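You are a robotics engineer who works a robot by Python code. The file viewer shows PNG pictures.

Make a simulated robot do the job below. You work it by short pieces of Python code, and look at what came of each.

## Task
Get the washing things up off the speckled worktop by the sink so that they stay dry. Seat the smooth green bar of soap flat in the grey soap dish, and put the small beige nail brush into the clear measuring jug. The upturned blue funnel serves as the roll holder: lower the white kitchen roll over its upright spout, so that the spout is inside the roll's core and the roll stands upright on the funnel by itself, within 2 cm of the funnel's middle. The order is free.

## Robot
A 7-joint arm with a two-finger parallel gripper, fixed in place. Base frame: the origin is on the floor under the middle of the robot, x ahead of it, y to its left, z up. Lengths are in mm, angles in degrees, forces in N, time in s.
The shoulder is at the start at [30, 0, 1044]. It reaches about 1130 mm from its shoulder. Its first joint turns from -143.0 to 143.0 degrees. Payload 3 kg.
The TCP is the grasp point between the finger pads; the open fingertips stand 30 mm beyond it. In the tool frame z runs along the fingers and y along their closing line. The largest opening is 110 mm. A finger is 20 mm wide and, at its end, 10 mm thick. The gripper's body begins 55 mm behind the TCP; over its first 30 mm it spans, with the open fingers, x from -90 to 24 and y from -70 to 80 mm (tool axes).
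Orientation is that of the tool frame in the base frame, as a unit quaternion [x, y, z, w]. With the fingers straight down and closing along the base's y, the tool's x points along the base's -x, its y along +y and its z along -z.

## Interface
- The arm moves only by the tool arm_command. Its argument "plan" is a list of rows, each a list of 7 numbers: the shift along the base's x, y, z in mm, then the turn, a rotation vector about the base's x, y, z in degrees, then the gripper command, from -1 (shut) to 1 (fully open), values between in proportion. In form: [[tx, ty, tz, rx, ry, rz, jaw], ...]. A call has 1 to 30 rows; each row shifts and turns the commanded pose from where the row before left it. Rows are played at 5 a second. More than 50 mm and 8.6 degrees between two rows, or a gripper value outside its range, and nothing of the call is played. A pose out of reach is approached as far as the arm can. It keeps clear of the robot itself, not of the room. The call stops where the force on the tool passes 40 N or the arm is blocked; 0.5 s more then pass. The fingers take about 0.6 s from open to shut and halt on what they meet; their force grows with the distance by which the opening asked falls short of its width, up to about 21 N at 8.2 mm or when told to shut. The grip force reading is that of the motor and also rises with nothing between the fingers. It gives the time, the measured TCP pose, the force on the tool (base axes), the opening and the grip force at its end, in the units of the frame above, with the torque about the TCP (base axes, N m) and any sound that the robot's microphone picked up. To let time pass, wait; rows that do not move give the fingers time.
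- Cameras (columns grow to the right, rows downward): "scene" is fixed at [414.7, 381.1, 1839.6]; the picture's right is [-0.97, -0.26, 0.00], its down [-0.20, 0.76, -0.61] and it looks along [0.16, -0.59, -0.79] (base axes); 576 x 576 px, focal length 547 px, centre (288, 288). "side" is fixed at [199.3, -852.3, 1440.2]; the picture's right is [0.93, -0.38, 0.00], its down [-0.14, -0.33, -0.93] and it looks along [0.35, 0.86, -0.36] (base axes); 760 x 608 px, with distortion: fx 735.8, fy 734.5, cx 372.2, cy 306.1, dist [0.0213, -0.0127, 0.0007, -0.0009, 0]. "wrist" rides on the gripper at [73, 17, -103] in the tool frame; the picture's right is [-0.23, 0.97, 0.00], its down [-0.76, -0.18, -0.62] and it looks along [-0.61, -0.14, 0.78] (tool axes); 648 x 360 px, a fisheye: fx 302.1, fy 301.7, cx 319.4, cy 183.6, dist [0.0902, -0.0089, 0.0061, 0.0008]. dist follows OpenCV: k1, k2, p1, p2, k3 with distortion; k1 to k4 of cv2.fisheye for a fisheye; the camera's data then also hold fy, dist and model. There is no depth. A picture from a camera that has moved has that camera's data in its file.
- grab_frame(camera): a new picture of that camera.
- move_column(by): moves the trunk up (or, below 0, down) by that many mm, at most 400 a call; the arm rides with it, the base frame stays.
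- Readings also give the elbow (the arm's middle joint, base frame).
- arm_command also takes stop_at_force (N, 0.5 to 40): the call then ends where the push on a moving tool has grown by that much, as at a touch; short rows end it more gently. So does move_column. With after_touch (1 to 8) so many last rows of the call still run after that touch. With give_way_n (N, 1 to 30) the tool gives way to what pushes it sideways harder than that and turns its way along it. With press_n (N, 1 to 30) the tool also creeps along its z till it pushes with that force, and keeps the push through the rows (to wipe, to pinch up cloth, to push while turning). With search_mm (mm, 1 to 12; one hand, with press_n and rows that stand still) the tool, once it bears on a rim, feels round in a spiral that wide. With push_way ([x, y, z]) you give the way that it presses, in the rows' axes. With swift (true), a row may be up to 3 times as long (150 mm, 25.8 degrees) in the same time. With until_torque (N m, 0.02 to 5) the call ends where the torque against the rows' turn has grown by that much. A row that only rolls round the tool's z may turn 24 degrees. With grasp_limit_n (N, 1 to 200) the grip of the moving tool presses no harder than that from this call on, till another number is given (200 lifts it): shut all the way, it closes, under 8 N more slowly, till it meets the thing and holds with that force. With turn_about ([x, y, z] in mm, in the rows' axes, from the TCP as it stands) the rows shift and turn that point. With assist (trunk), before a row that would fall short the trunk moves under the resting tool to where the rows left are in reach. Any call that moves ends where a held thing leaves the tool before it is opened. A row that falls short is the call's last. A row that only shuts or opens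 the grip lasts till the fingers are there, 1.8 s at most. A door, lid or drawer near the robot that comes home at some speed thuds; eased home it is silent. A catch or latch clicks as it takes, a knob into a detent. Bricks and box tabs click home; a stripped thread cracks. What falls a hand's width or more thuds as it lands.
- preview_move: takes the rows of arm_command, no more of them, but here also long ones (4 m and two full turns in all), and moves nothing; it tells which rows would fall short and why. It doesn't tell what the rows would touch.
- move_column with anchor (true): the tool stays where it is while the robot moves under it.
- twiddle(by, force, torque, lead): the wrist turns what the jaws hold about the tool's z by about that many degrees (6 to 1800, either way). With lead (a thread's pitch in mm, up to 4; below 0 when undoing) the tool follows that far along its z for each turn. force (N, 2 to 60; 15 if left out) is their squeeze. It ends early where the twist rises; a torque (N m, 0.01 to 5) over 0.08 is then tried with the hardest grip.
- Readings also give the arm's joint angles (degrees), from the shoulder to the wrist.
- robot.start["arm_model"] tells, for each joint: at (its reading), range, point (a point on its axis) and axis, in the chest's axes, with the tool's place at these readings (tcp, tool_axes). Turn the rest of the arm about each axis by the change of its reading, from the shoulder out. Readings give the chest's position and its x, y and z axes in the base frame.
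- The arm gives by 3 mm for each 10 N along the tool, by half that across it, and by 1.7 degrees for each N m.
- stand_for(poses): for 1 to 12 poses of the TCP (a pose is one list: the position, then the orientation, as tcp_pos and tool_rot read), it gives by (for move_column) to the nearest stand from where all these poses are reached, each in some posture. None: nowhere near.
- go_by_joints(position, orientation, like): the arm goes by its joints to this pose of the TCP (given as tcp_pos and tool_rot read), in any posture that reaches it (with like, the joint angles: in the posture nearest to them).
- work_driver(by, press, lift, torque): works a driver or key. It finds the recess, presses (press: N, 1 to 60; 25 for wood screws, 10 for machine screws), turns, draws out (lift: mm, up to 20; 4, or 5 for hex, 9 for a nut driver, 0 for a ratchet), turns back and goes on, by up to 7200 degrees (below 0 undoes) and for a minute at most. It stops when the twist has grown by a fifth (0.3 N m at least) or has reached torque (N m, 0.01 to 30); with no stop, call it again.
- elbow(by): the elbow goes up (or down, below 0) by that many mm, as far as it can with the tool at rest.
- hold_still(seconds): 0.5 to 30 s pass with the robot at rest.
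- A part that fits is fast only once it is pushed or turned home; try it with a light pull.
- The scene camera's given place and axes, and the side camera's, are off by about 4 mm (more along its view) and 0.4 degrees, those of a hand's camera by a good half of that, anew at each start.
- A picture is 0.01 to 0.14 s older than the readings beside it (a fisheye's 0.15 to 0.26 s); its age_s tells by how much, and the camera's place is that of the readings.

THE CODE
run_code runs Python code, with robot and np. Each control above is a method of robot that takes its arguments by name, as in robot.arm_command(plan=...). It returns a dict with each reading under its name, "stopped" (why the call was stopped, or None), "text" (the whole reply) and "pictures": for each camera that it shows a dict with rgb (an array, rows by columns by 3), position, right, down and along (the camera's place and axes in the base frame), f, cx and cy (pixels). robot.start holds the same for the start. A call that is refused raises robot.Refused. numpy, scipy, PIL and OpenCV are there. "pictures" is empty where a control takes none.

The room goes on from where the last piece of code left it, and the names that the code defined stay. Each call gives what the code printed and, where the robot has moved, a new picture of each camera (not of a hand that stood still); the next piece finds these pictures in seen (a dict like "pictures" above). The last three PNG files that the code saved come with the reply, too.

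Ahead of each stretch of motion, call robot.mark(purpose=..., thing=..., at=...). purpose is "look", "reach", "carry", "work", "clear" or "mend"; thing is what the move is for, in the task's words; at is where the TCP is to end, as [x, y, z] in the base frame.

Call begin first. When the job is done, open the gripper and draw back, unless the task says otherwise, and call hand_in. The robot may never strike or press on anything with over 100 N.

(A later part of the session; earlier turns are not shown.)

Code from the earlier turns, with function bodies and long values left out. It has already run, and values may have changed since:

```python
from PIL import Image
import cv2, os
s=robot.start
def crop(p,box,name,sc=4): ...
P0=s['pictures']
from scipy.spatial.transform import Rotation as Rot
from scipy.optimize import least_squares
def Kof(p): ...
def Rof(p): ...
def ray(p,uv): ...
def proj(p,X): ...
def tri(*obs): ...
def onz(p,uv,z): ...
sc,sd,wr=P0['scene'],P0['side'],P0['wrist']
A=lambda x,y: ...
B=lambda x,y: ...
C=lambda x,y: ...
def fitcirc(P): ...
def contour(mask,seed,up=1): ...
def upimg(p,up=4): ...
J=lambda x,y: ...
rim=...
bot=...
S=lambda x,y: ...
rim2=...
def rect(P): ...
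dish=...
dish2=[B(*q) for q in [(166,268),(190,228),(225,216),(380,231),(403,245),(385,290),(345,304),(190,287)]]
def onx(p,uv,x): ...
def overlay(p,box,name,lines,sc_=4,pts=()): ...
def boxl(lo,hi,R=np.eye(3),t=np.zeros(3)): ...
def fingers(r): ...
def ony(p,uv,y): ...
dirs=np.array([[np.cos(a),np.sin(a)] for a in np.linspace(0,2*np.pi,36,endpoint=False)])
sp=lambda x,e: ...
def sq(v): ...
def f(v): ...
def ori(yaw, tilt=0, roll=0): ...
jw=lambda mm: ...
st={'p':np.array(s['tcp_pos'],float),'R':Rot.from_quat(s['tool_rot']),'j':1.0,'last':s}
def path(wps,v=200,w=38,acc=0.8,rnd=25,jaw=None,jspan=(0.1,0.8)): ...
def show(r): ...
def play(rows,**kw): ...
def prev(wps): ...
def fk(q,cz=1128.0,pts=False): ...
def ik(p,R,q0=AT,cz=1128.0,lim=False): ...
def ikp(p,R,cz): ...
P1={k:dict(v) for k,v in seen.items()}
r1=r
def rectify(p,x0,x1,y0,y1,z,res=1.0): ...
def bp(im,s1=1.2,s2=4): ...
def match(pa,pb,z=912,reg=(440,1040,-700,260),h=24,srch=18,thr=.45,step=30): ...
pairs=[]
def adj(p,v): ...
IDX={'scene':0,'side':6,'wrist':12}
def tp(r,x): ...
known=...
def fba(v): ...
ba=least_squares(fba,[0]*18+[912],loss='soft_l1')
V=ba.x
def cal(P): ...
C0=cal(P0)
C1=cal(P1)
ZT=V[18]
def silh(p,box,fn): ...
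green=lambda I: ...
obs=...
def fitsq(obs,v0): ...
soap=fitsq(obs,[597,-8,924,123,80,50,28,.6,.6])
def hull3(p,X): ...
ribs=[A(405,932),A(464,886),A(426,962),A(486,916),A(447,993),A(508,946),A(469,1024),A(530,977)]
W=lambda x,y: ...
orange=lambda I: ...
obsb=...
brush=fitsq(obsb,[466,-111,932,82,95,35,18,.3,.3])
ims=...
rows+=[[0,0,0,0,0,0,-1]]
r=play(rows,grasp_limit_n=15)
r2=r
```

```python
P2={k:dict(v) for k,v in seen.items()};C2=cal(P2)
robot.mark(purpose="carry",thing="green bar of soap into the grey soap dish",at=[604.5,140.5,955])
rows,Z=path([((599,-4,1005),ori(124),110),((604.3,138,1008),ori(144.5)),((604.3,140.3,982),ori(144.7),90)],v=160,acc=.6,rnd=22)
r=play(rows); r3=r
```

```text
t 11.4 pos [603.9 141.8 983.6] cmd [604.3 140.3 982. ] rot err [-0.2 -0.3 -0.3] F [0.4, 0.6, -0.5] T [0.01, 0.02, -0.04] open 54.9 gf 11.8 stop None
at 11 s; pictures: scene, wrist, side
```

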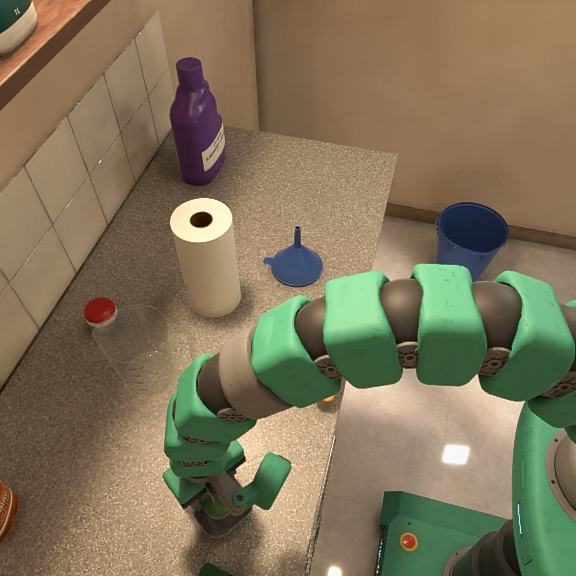

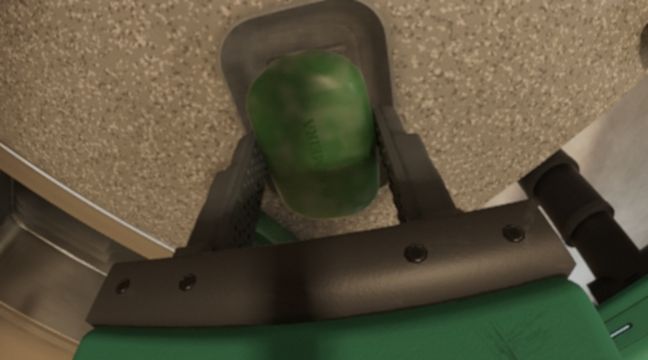

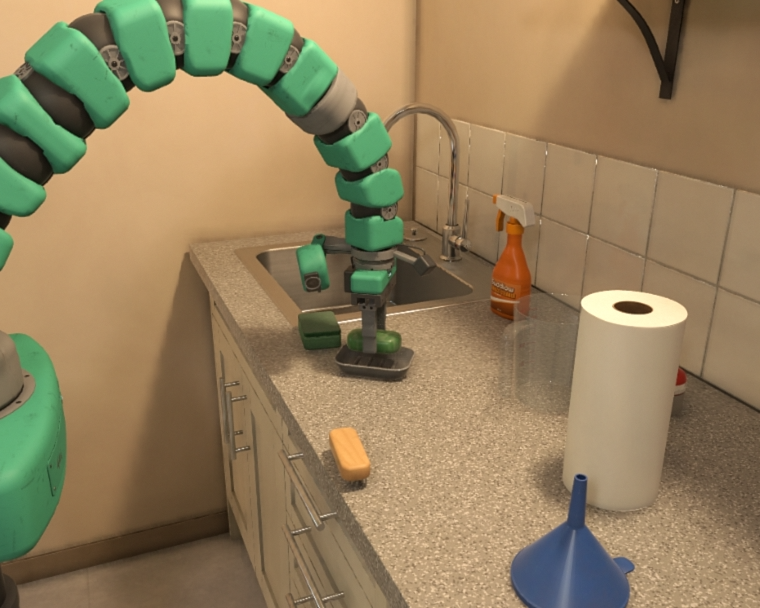

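```python
P3={k:dict(v) for k,v in seen.items()};C3=cal(P3)
def rrect(c,a,L,Wd,rad,z):
    pts=[]
    for k,(sx,sy) in enumerate(((1,1),(-1,1),(-1,-1),(1,-1))):
        for t in np.linspace(k*90,k*90+90,8): pts.append([sx*(L/2-rad)+rad*np.cos(np.radians(t)),sy*(Wd/2-rad)+rad*np.sin(np.radians(t)),0])
    pts=np.array(pts+[pts[0]]);pts=np.vstack([np.linspace(pts[i],pts[i+1],6) for i in range(len(pts)-1)])
    return Rot.from_euler('z',a,degrees=True).apply(pts)+[c[0],c[1],z]
for rr,p in ((r2,P2['wrist']),(r3,P3['wrist'])): print((p['position']-np.array(rr['tcp_pos']))@Rot.from_quat(rr['tool_rot']).as_matrix())
overlay(C3['wrist'],(170,0,470,240),'d.png',[rrect((604.5,140.5),144.5,120.5,87,20,932)]+fingers(r3),4)
ims=[overlay(C0['side'],(310,400,390,500),None,[hull3(C0['side'],sq(brush))],8),overlay(C0['scene'],(300,330,365,430),None,[hull3(C0['scene'],sq(brush))],8),overlay(C2['wrist'],(528,0,648,160),None,[hull3(C2['wrist'],sq(brush))],5)]
Image.fromarray(np.hstack([np.array(i) for i in ims])).save('e.png')
```

```text
[  73.8   16.8 -102.1]
[  72.7   17.  -101.3]
at 11 s; pictures: d.png, e.png
```

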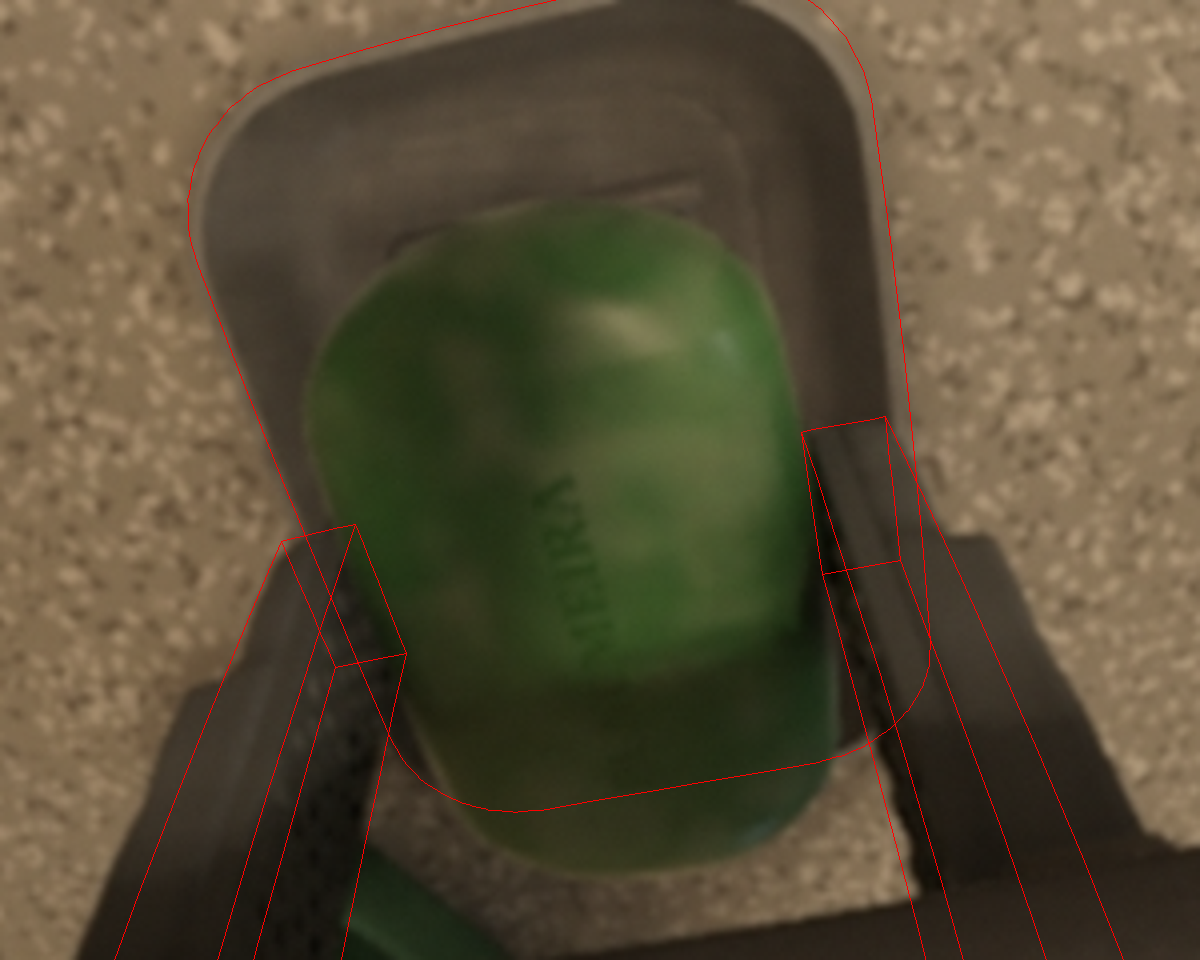

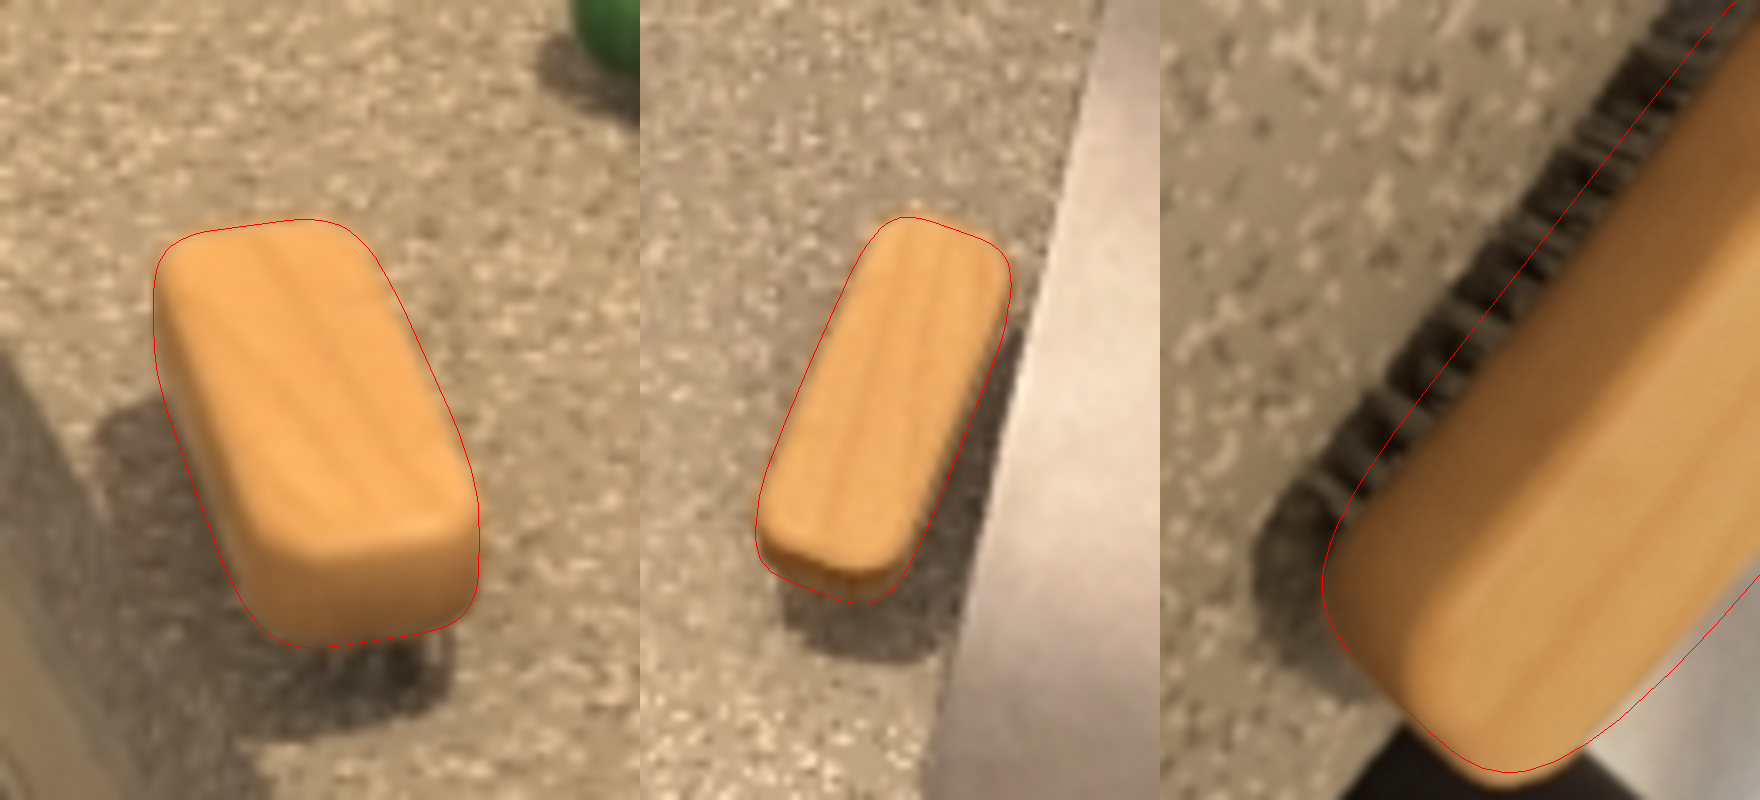

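```python
rows=[[-.1,-.25,-5,0,0,0,-1]]*4+[[0,0,-3,0,0,0,-1]]+[[0,0,-1.5,0,0,0,-1]]*6
r=play(rows,stop_at_force=2.5); r4=r; print(r['text'])
```

```text
t 13.4 pos [603.8 139.5 959.7] cmd [603.9 139.3 950. ] rot err [-0.2 -0.3 -0.3] F [0.3, 0.2, -0.8] T [0.02, -0.04, 0.01] open 54.9 gf 12.4 stop stopped in row 7: the force on the tool changed by as much as was asked; the commanded pose now lies on the row's line, as far along as the tool got
time: 13.4
tcp_pos: [603.8, 139.5, 959.7]
tool_rot: [0.952, -0.306, 0.003, 0.001]
ft_force: [0.3, 0.2, -0.8]
torque: [0.02, -0.04, 0.01]
opening: 54.9
gripper_force: 12.4
joint angles: [-19.9, 17.0, 6.2, 20.7, -11.1, 15.3, -126.6]
elbow: [456.6, 93.6, 1383.5]
joints allow a turn about the tool's z of: [310.0, -50.0]
trunk travel left (down, up): [-423.0, 67.0]
chest position: [0.6, -0.9, 1127.9]
chest axes: [[1.0, 0.0, -0.0007], [0.0, 1.0, 0.0], [0.0007, 0.0, 1.0]]
stopped in row 7: the force on the tool changed by as much as was asked; the commanded pose now lies on the row's line, as far along as the tool got
at 13 s; pictures: scene, wrist, side
```

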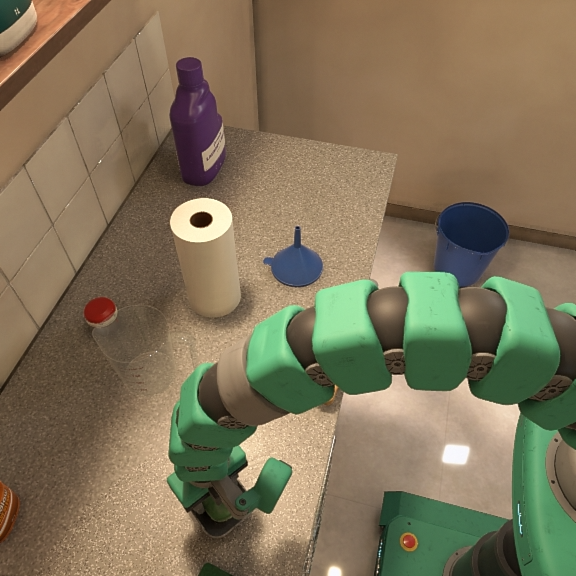

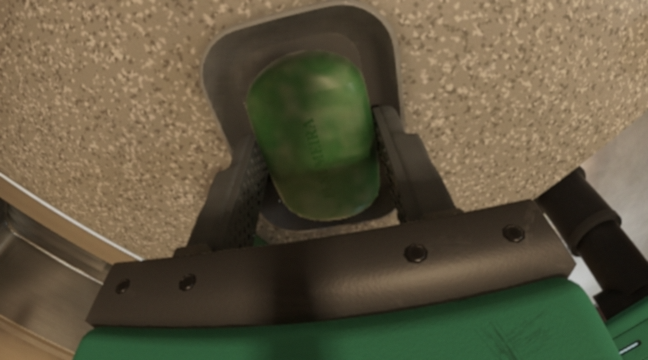

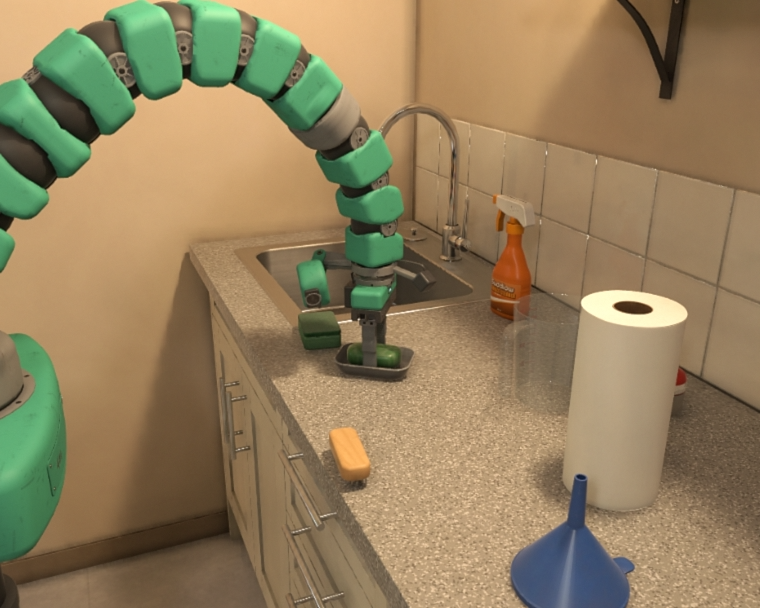

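```python
P4={k:dict(v) for k,v in seen.items()};C4=cal(P4)
print(P2['wrist']['position'],P3['wrist']['position'],P4['wrist']['position'])
overlay(C4['wrist'],(170,0,470,250),'f.png',[rrect((604.5,140.5),144.5,120.5,87,20,932)],4)
ims=[overlay(C['side'],(325,320,425,390),None,[rrect((604.5,140.5),144.5,120.5,87,20,932)],9) for C in (C3,C4)]
Image.fromarray(np.hstack([np.array(i) for i in ims])).save('g.png')
```

```text
[ 625.1  -78.3 1051.9] [ 652.6   86.  1085.4] [ 652.7   82.6 1062. ]
at 13 s; pictures: f.png, g.png
```

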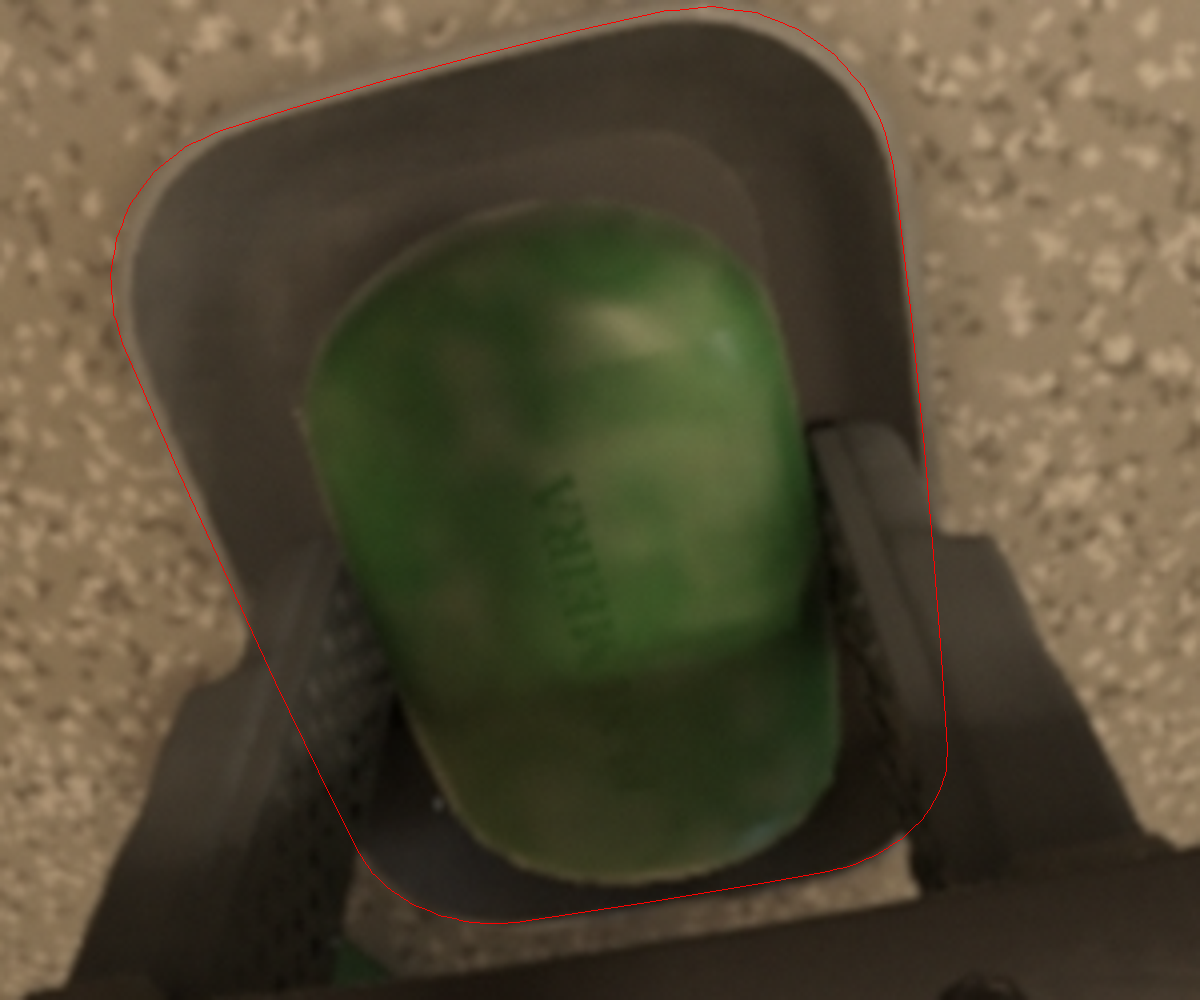

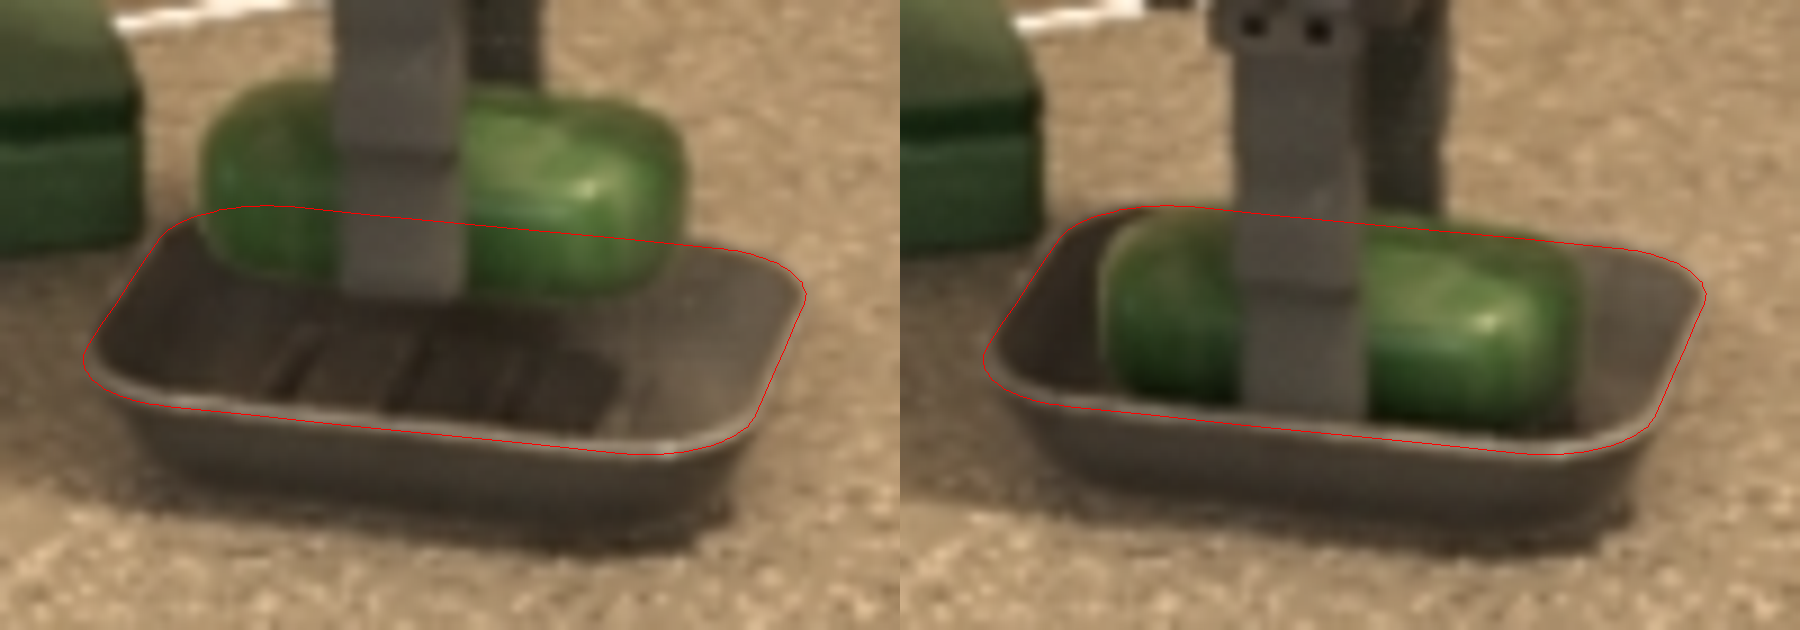

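```python
def fj(v):
    a=onz(C0['scene'],rim,v[2]);b=onz(C0['side'],rim2,v[2]);P=np.vstack([a,b])
    return (np.hypot(P[:,0]-v[0],P[:,1]-v[1])-v[3])*np.r_[np.ones(len(a)),.5*np.ones(len(b))]
jug=least_squares(fj,[805,-48,1056,58]).x;print('jug',jug,'bottom',fitcirc(onz(C0['scene'],bot,912)))
# rounded-box fit of the brush's wood
def rbox(v):
    x,y,z,a,L,Wd,H,rc,re=v;P=[]
    for t in np.linspace(0,np.pi/2,4):
        d=re*(1-np.cos(t))
        for sg in (1,-1): P.append(rrect((x,y),a,L-2*d,Wd-2*d,max(rc-d,.1),z+sg*(H/2-re+re*np.sin(t)))[::2])
    return np.vstack(P)
c2=silh(P2['wrist'],(550,0,648,165),orange);c1=silh(P1['wrist'],(480,0,600,95),orange)
ob=obsb+[(C1['wrist'],c1),(C2['wrist'],c2)]
def fb(v):
    out=[]
    for p,c in ob:
        S_=c@dirs.T;e=c[S_.argmax(0)];ok=(e[:,1]>3)&(e[:,0]<644)
        out+=list(((proj(p,rbox(v))@dirs.T).max(0)-S_.max(0))[ok])
    return out+[(v[8]-4)*.5]
rb=least_squares(fb,[466,-111,933,82,93,35,22,10,4],loss='soft_l1');br=rb.x;print('brush',br,np.std(rb.fun))
def boxpts(lo,hi,d=3):
    g=np.meshgrid(*[np.linspace(a,b,max(2,int(abs(b-a)/d)+1)) for a,b in zip(lo,hi)]);return np.c_[[x.ravel() for x in g]].T
def hand(op):
    h=op/2;P=[]
    for sg in (1,-1): P+=[boxpts((-10,sg*h,3),(10,sg*(h+10),30)),boxpts((-10.5,sg*h,-48),(10.5,sg*(h+15),4)),boxpts((-12,sg*(h-1),-58),(12,sg*(h+16),-43))]
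    return np.vstack(P+[boxpts((-24,-70,-100),(24,70,-55),4),boxpts((68,0,-135),(102,40,-88),6),boxpts((-110,25,-170),(-50,100,-58),8)])
def jugclear(P):
    rr=np.hypot(P[:,0]-jug[0],P[:,1]-jug[1]);a=np.array([47.5,ZT]);b=np.array([jug[3],jug[2]]);Q=np.c_[rr,P[:,2]]
    t=np.clip((Q-a)@(b-a)/((b-a)@(b-a)),0,1);return np.linalg.norm(Q-a-t[:,None]*(b-a),axis=1).min()-1.5
u=np.array([np.cos(np.radians(br[3])),np.sin(np.radians(br[3])),0])
Bw=np.vstack([rbox(br),rrect(br[:2],br[3],br[4]-8,br[5]-5,5,ZT)])
for pt in (35,45,50):
    Rg=ori(br[3],-pt);pg=br[:3]+u*(br[4]/2-11)-Rg.apply([0,0,21]);Bt=Rg.inv().apply(Bw-pg)
    for tl in (24,28,32):
        R=ori(-3.5,tl);Bq=R.apply(Bt);Hq=R.apply(hand(44));best=[]
        for gap in (0,4,8,12,16):
            z=ZT+3+gap-Bq[:,2].min()
            cs=[(min(jugclear(Hq+[jug[0]+dx,jug[1]-dx*.06,z]),jugclear(Bq+[jug[0]+dx,jug[1]-dx*.06,z])),dx) for dx in range(-30,21,3)]
            c_=max(cs);best.append((gap,round(z),round(float(c_[0]),1),c_[1]))
        print(pt,tl,best)
```

```text
jug [ 805.9  -49.5 1054.9   59. ] bottom (array([805.3, -50.1,  48.8]), np.float64(0.6493725514215779))
brush [ 465.8 -111.2  933.8   82.6   95.7   35.9   21.1   13.7    4.1] 0.5477193485621749
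35 24 [(0, 1013, -0.6, 15), (4, 1017, 1.6, 15), (8, 1021, 5.5, 9), (12, 1025, 9.5, 6), (16, 1029, 11.5, 6)]
35 28 [(0, 1014, -0.9, 0), (4, 1018, -0.3, 12), (8, 1022, 3.0, 12), (12, 1026, 6.9, 0), (16, 1030, 10.9, 0)]
35 32 [(0, 1014, -1.3, 18), (4, 1018, -0.7, 0), (8, 1022, 0.3, 15), (12, 1026, 3.7, 6), (16, 1030, 7.7, 6)]
45 24 [(0, 1016, 0.2, 15), (4, 1020, 3.9, 9), (8, 1024, 7.8, 9), (12, 1028, 11.8, 0), (16, 1032, 14.2, 0)]
45 28 [(0, 1015, -0.7, 9), (4, 1019, 0.6, 12), (8, 1023, 4.3, 12), (12, 1027, 8.2, 0), (16, 1031, 12.2, 3)]
45 32 [(0, 1014, -1.3, 3), (4, 1018, -0.6, 3), (8, 1022, 0.4, 15), (12, 1026, 4.0, 6), (16, 1030, 8.0, 6)]
50 24 [(0, 1016, 0.3, 15), (4, 1020, 4.1, 9), (8, 1024, 8.1, 9), (12, 1028, 12.0, 0), (16, 1032, 14.2, 0)]
50 28 [(0, 1015, -0.6, 9), (4, 1019, 0.5, 12), (8, 1023, 4.2, 12), (12, 1027, 8.1, 0), (16, 1031, 12.1, 3)]
50 32 [(0, 1015, -1.3, 9), (4, 1019, -0.3, 3), (8, 1023, 0.9, 6), (12, 1027, 4.7, 6), (16, 1031, 8.6, 6)]
at 13 s; pictures: none, as the robot has not moved
```

```python
st['p']=np.array([603.9,139.3,959.0]);st['R']=ori(144.7)
robot.mark(purpose="clear",thing="green bar of soap",at=[604,139,1005])
st['j']=jw(60.5)
rows,Z=path([((603.9,139.3,1005),ori(144.7))],v=90,acc=.5)
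r=play([[0,0,0,0,0,0,jw(60.5)]]+rows)
Rg=ori(br[3],-45);pg=br[:3]+u*(br[4]/2-12)-Rg.apply([0,0,21.5]);print(pg)
robot.mark(purpose="reach",thing="beige nail brush",at=[float(x) for x in pg])
pre=pg-Rg.apply([0,0,45])+[0,0,15]
rows,Z=path([((560,85,1030),ori(122,-15)),(pre,Rg)],v=180,w=39,acc=.6,jaw=jw(64))
r=play(rows); r5=r
```

```text
t 15.5 pos [ 604.4  141.2 1006.1] cmd [ 603.9  139.3 1005. ] rot err [-0.2 -0.2 -0.3] F [0.5, 0.4, -2.6] T [-0.01, 0.01, 0.0] open 59.3 gf 0.0 stop None
[472.4 -60.6 949. ]
t 18.6 pos [476.1 -29.6 996.9] cmd [476.5 -29.  995.9] rot err [ 0.1  0.2 -0. ] F [0.1, -0.2, -2.4] T [0.06, -0.05, -0.03] open 60.5 gf 0.1 stop None
at 19 s; pictures: scene, wrist, side
```

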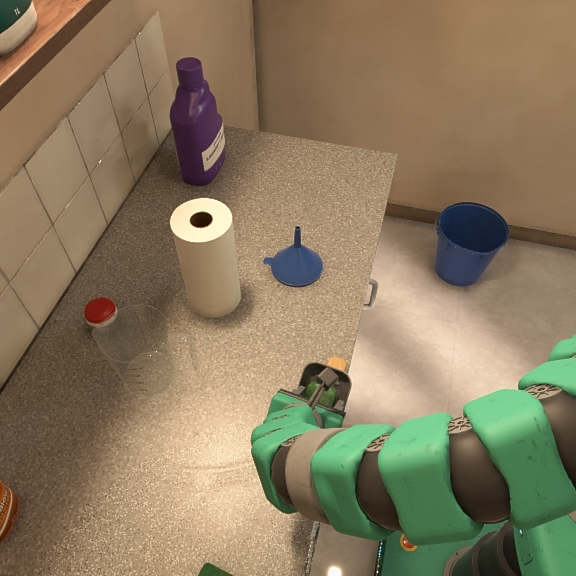

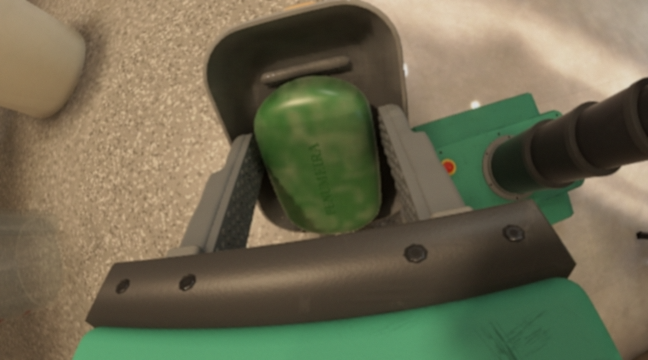

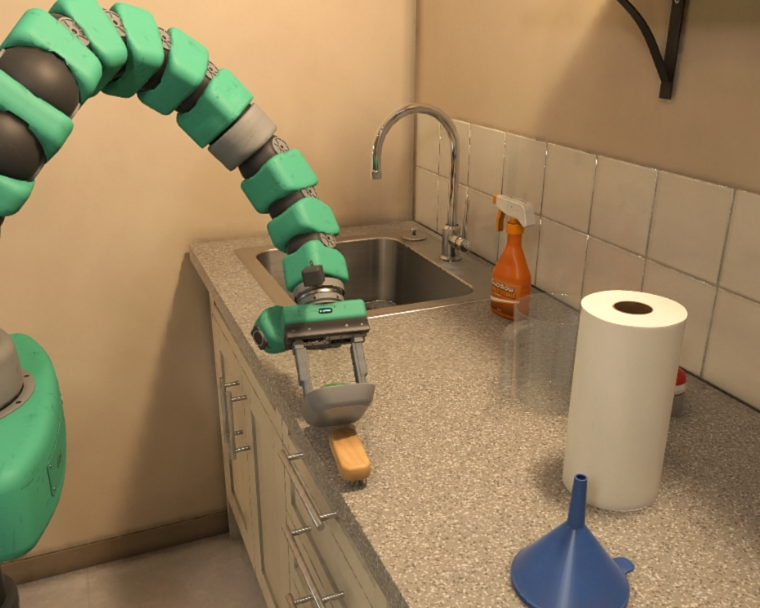

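```python
P5={k:dict(v) for k,v in seen.items()};C5=cal(P5)
robot.mark(purpose="mend",thing="grey soap dish back to its place",at=[604,139,960])
rows,Z=path([((545,60,1025),ori(118,-14)),((603.9,139.3,1000),ori(144.7)),((603.9,139.3,975),ori(144.7),70)],v=140,w=30,acc=.8,rnd=15)
print(len(rows))
r=play(rows); r6=r
```

```text
19
t 22.9 pos [604.1 140.7 974.5] cmd [603.9 139.3 975. ] rot err [ 0.1 -0.1 -0.1] F [1.0, 1.1, -2.9] T [-0.02, -0.04, 0.01] open 60.3 gf 0.0 stop None
at 23 s; pictures: scene, wrist, side
```

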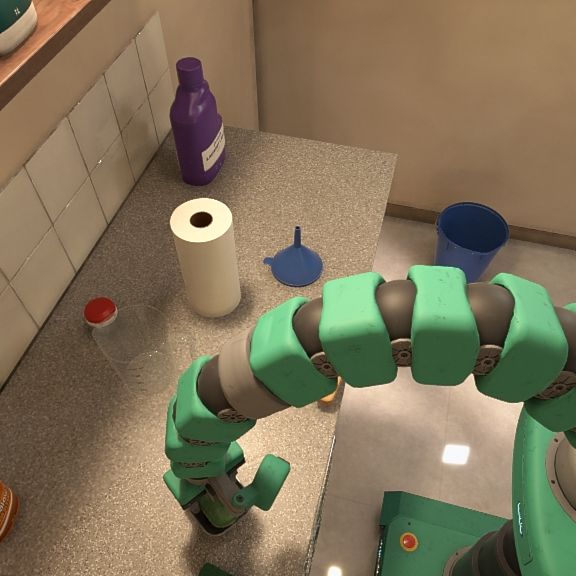

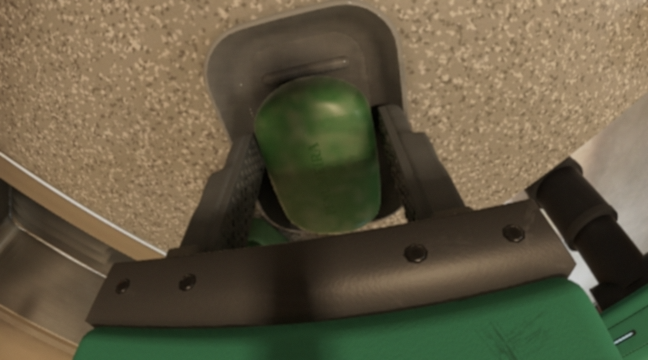

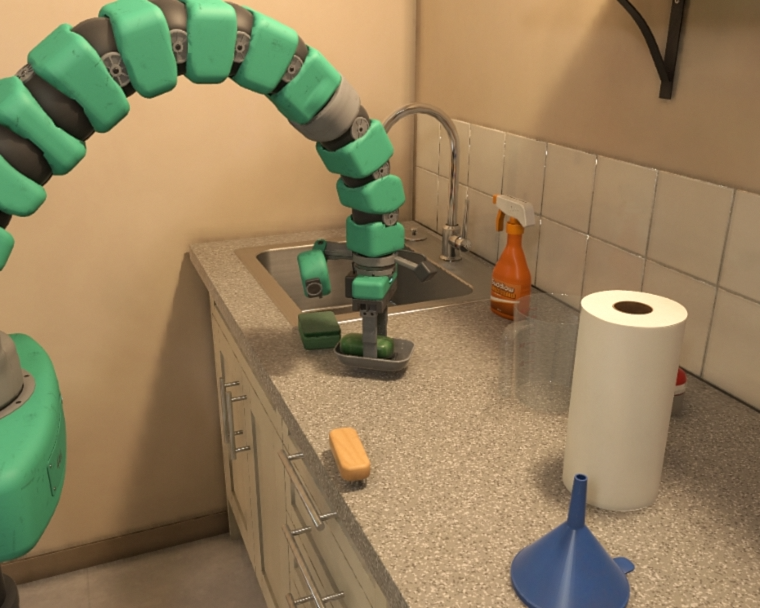

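```python
rows=[[0,0,-4,0,0,0,st['j']]]*2+[[0,0,-2,0,0,0,st['j']]]*6
r=play(rows,stop_at_force=4); r7=r
P7=r['pictures'] if r['pictures'] else {k:robot.grab_frame(camera=k)['pictures'][k] for k in ('scene','side','wrist')}
C7=cal(P7)
DR=rrect((604.5,140.5),144.5,120.5,87,20,932)
overlay(C7['wrist'],(170,0,470,250),'h.png',[DR],4)
ims=[overlay(C['side'],(325,320,425,390),None,[DR],9) for C in (C4,C7)]
Image.fromarray(np.hstack([np.array(i) for i in ims])).save('i.png')
```

```text
t 24.8 pos [604.2 140.2 961.2] cmd [603.9 139.3 955. ] rot err [ 0.3 -0.5 -0.1] F [1.2, 1.1, -0.8] T [0.08, -0.13, -0.06] open 60.6 gf 0.1 stop stopped in row 7: the force on the tool changed by as much as was asked; the commanded pose now lies on the row's line, as far along as the tool got
at 25 s; pictures: scene, wrist, side, h.png, i.png
```

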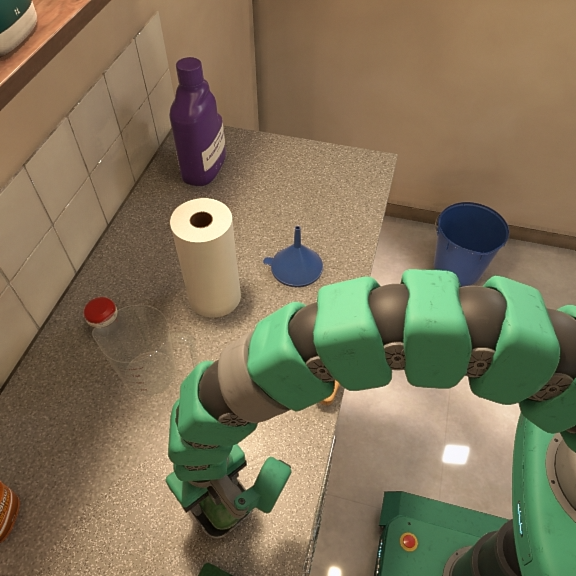

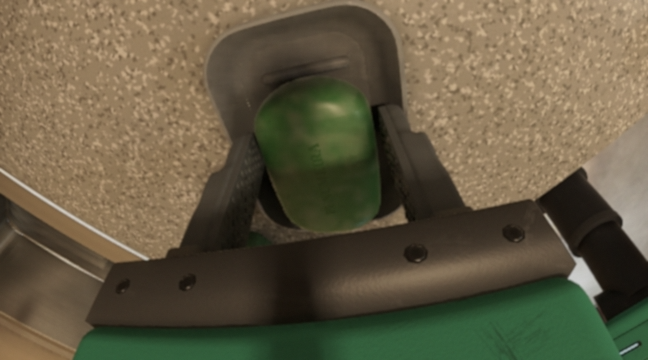

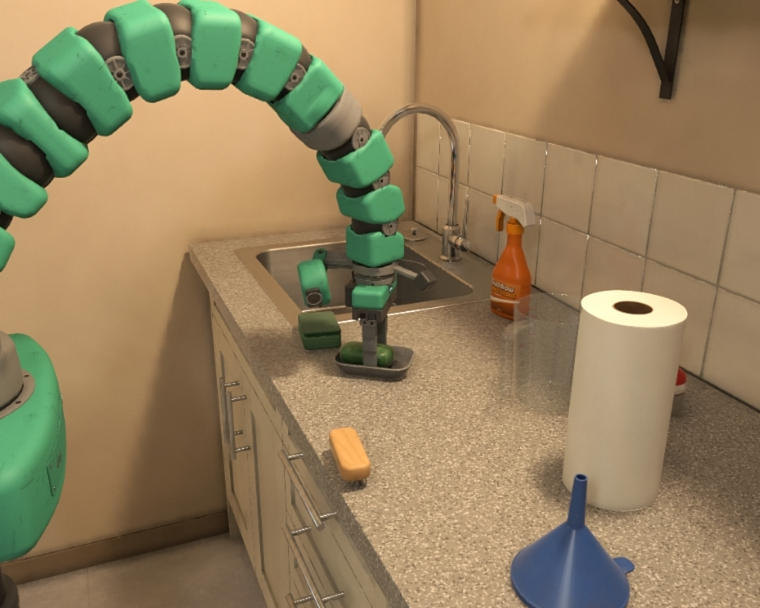

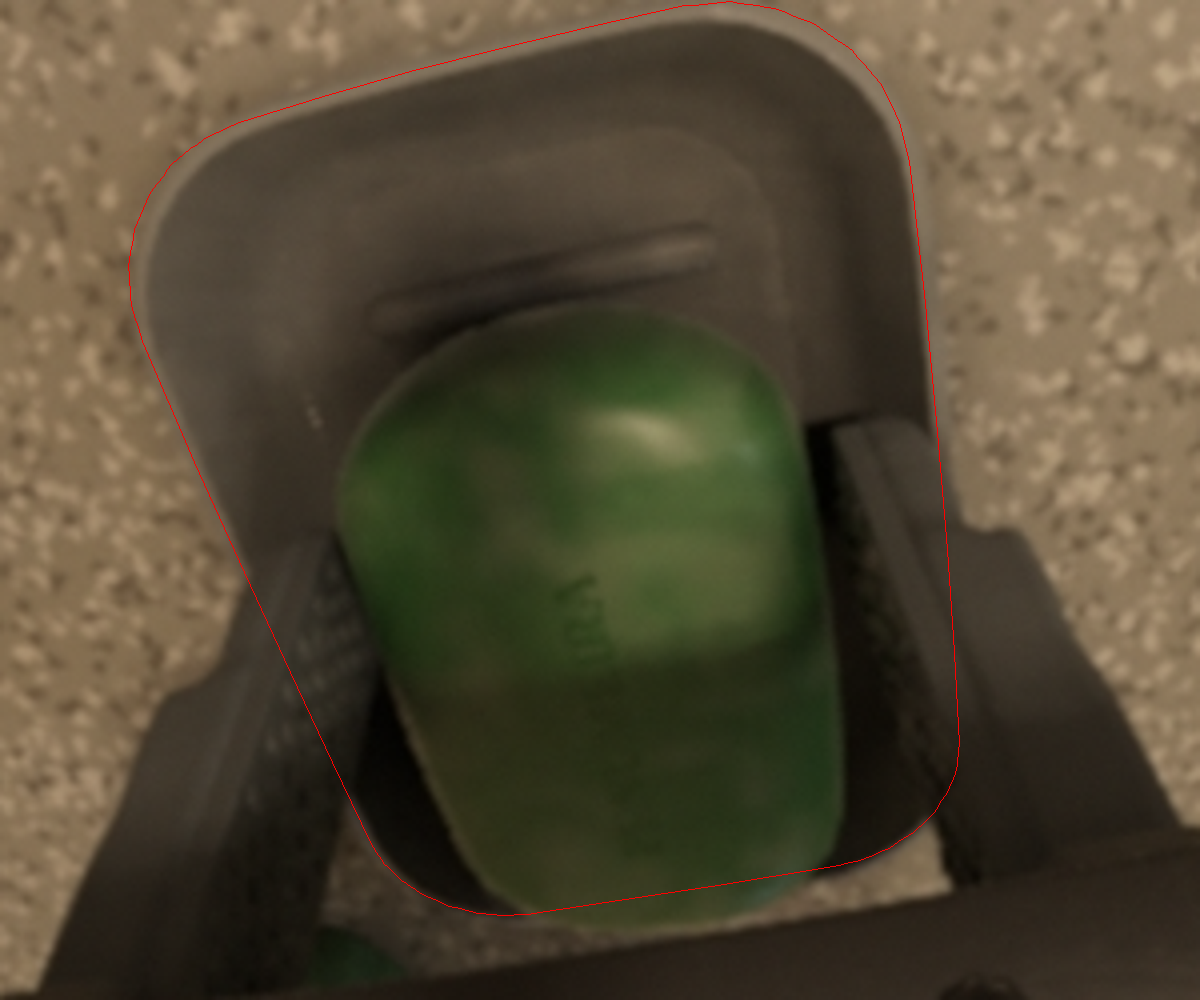

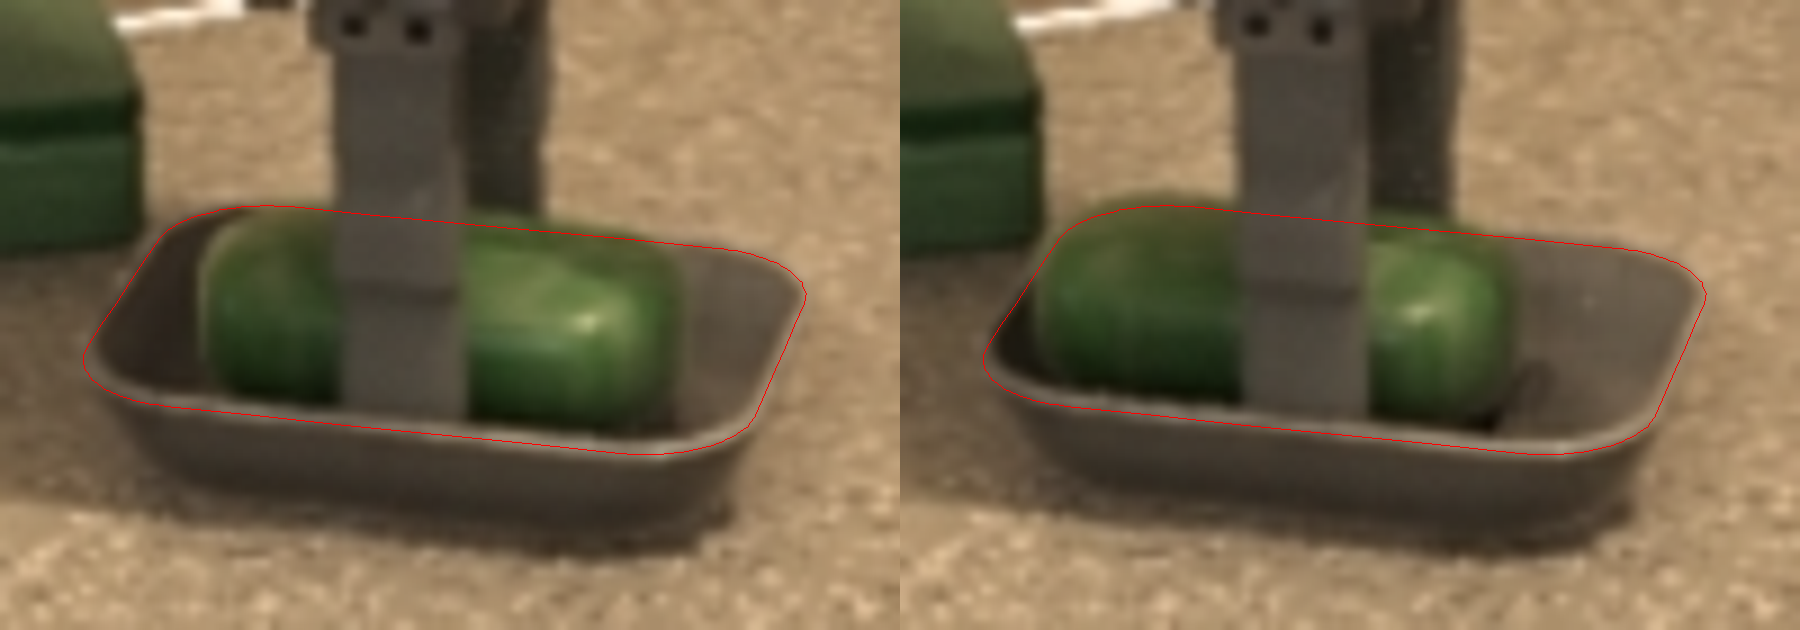

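```python
st['p']=np.array([603.9,139.3,960.3]);st['R']=ori(144.7)
tx=st['R'].apply([1,0,0])
robot.mark(purpose="mend",thing="green bar of soap centred in the soap dish",at=[float(x) for x in st['p']+12*tx+[0,0,5]])
rows=[[0,0,0,0,0,0,-1]]+[[*(tx*a+[0,0,b]),0,0,0,-1] for a,b in ((1,2),(4,2),(5,1),(2,0))]
r=play([[float(x) for x in q] for q in rows],grasp_limit_n=12); r8=r
```

```text
t 26.7 pos [613.3 132.8 965.7] cmd [613.7 132.4 965.3] rot err [-0.2 -0.2  0. ] F [-0.2, -0.2, -1.4] T [0.0, 0.0, 0.02] open 54.5 gf 11.2 stop None
at 27 s; pictures: scene, wrist, side
```

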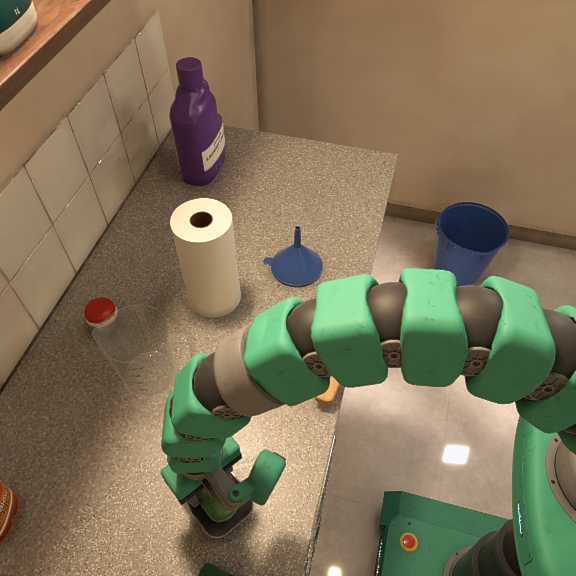

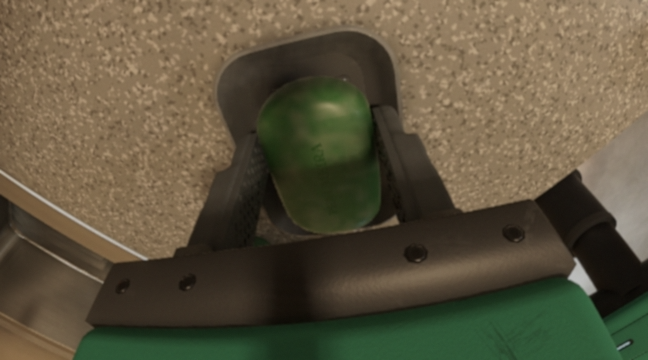

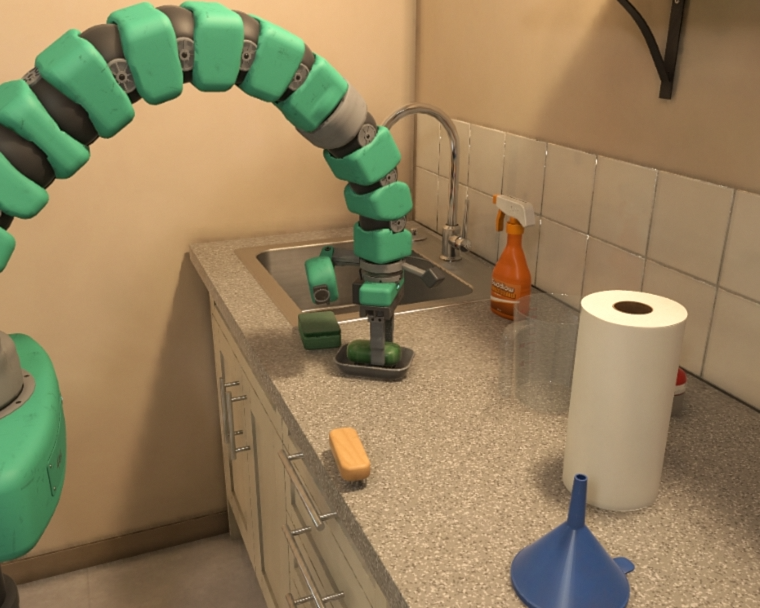

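```python
robot.mark(purpose="clear",thing="green bar of soap",at=[613.7,132.4,1005])
st['j']=jw(64)
rows,Z=path([((613.7,132.4,1005),ori(144.7))],v=90,acc=.5)
r=play([[0,0,0,0,0,0,jw(64)]]+rows); r9=r
```

```text
t 28.6 pos [ 614.1  133.2 1006.2] cmd [ 613.7  132.4 1005. ] rot err [-0.1 -0.1 -0.1] F [-0.5, -0.5, -0.4] T [-0.01, -0.01, -0.02] open 64.3 gf 0.0 stop None
at 29 s; pictures: scene, wrist, side
```

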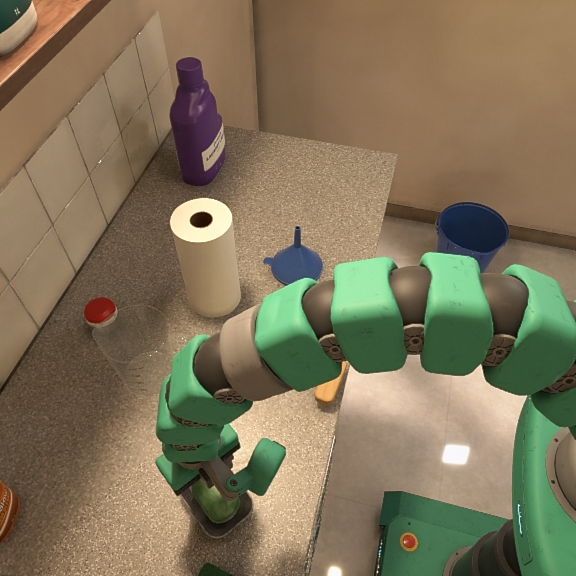

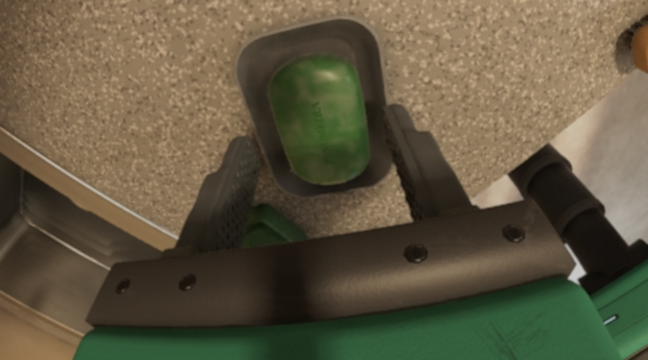

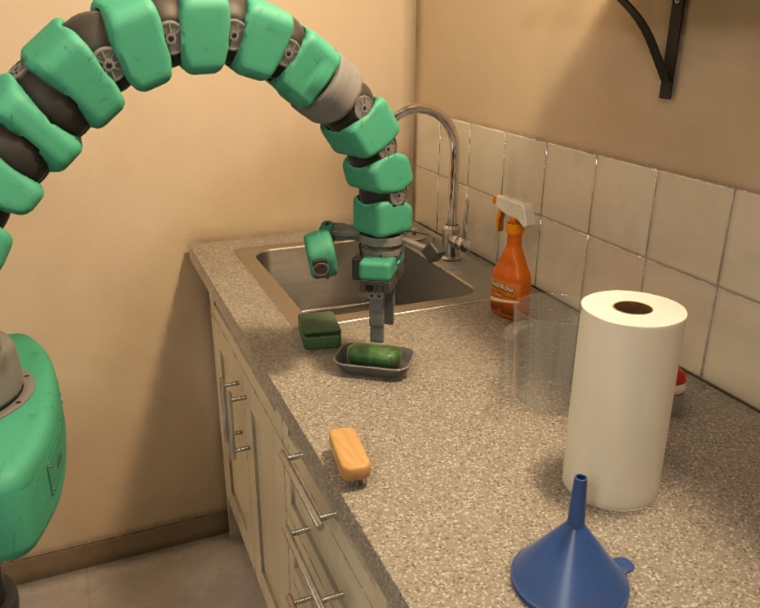

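```python
P9={k:dict(v) for k,v in seen.items()}
pg2=pg+[0,-.8,-.7]
robot.mark(purpose="reach",thing="beige nail brush",at=[float(x) for x in pg2])
rows,Z=path([((560,80,1025),ori(122,-15)),(pre,Rg),(pg2,Rg,70)],v=180,w=39,acc=.6,rnd=20)
r=play(rows); r10=r
```

```text
t 32.4 pos [473.2 -61.8 948.7] cmd [472.4 -61.4 948.3] rot err [ 0.   0.4 -0.1] F [-0.2, 0.1, 0.6] T [-0.03, -0.03, 0.01] open 64.3 gf 0.0 stop None
at 32 s; pictures: scene, wrist, side
```

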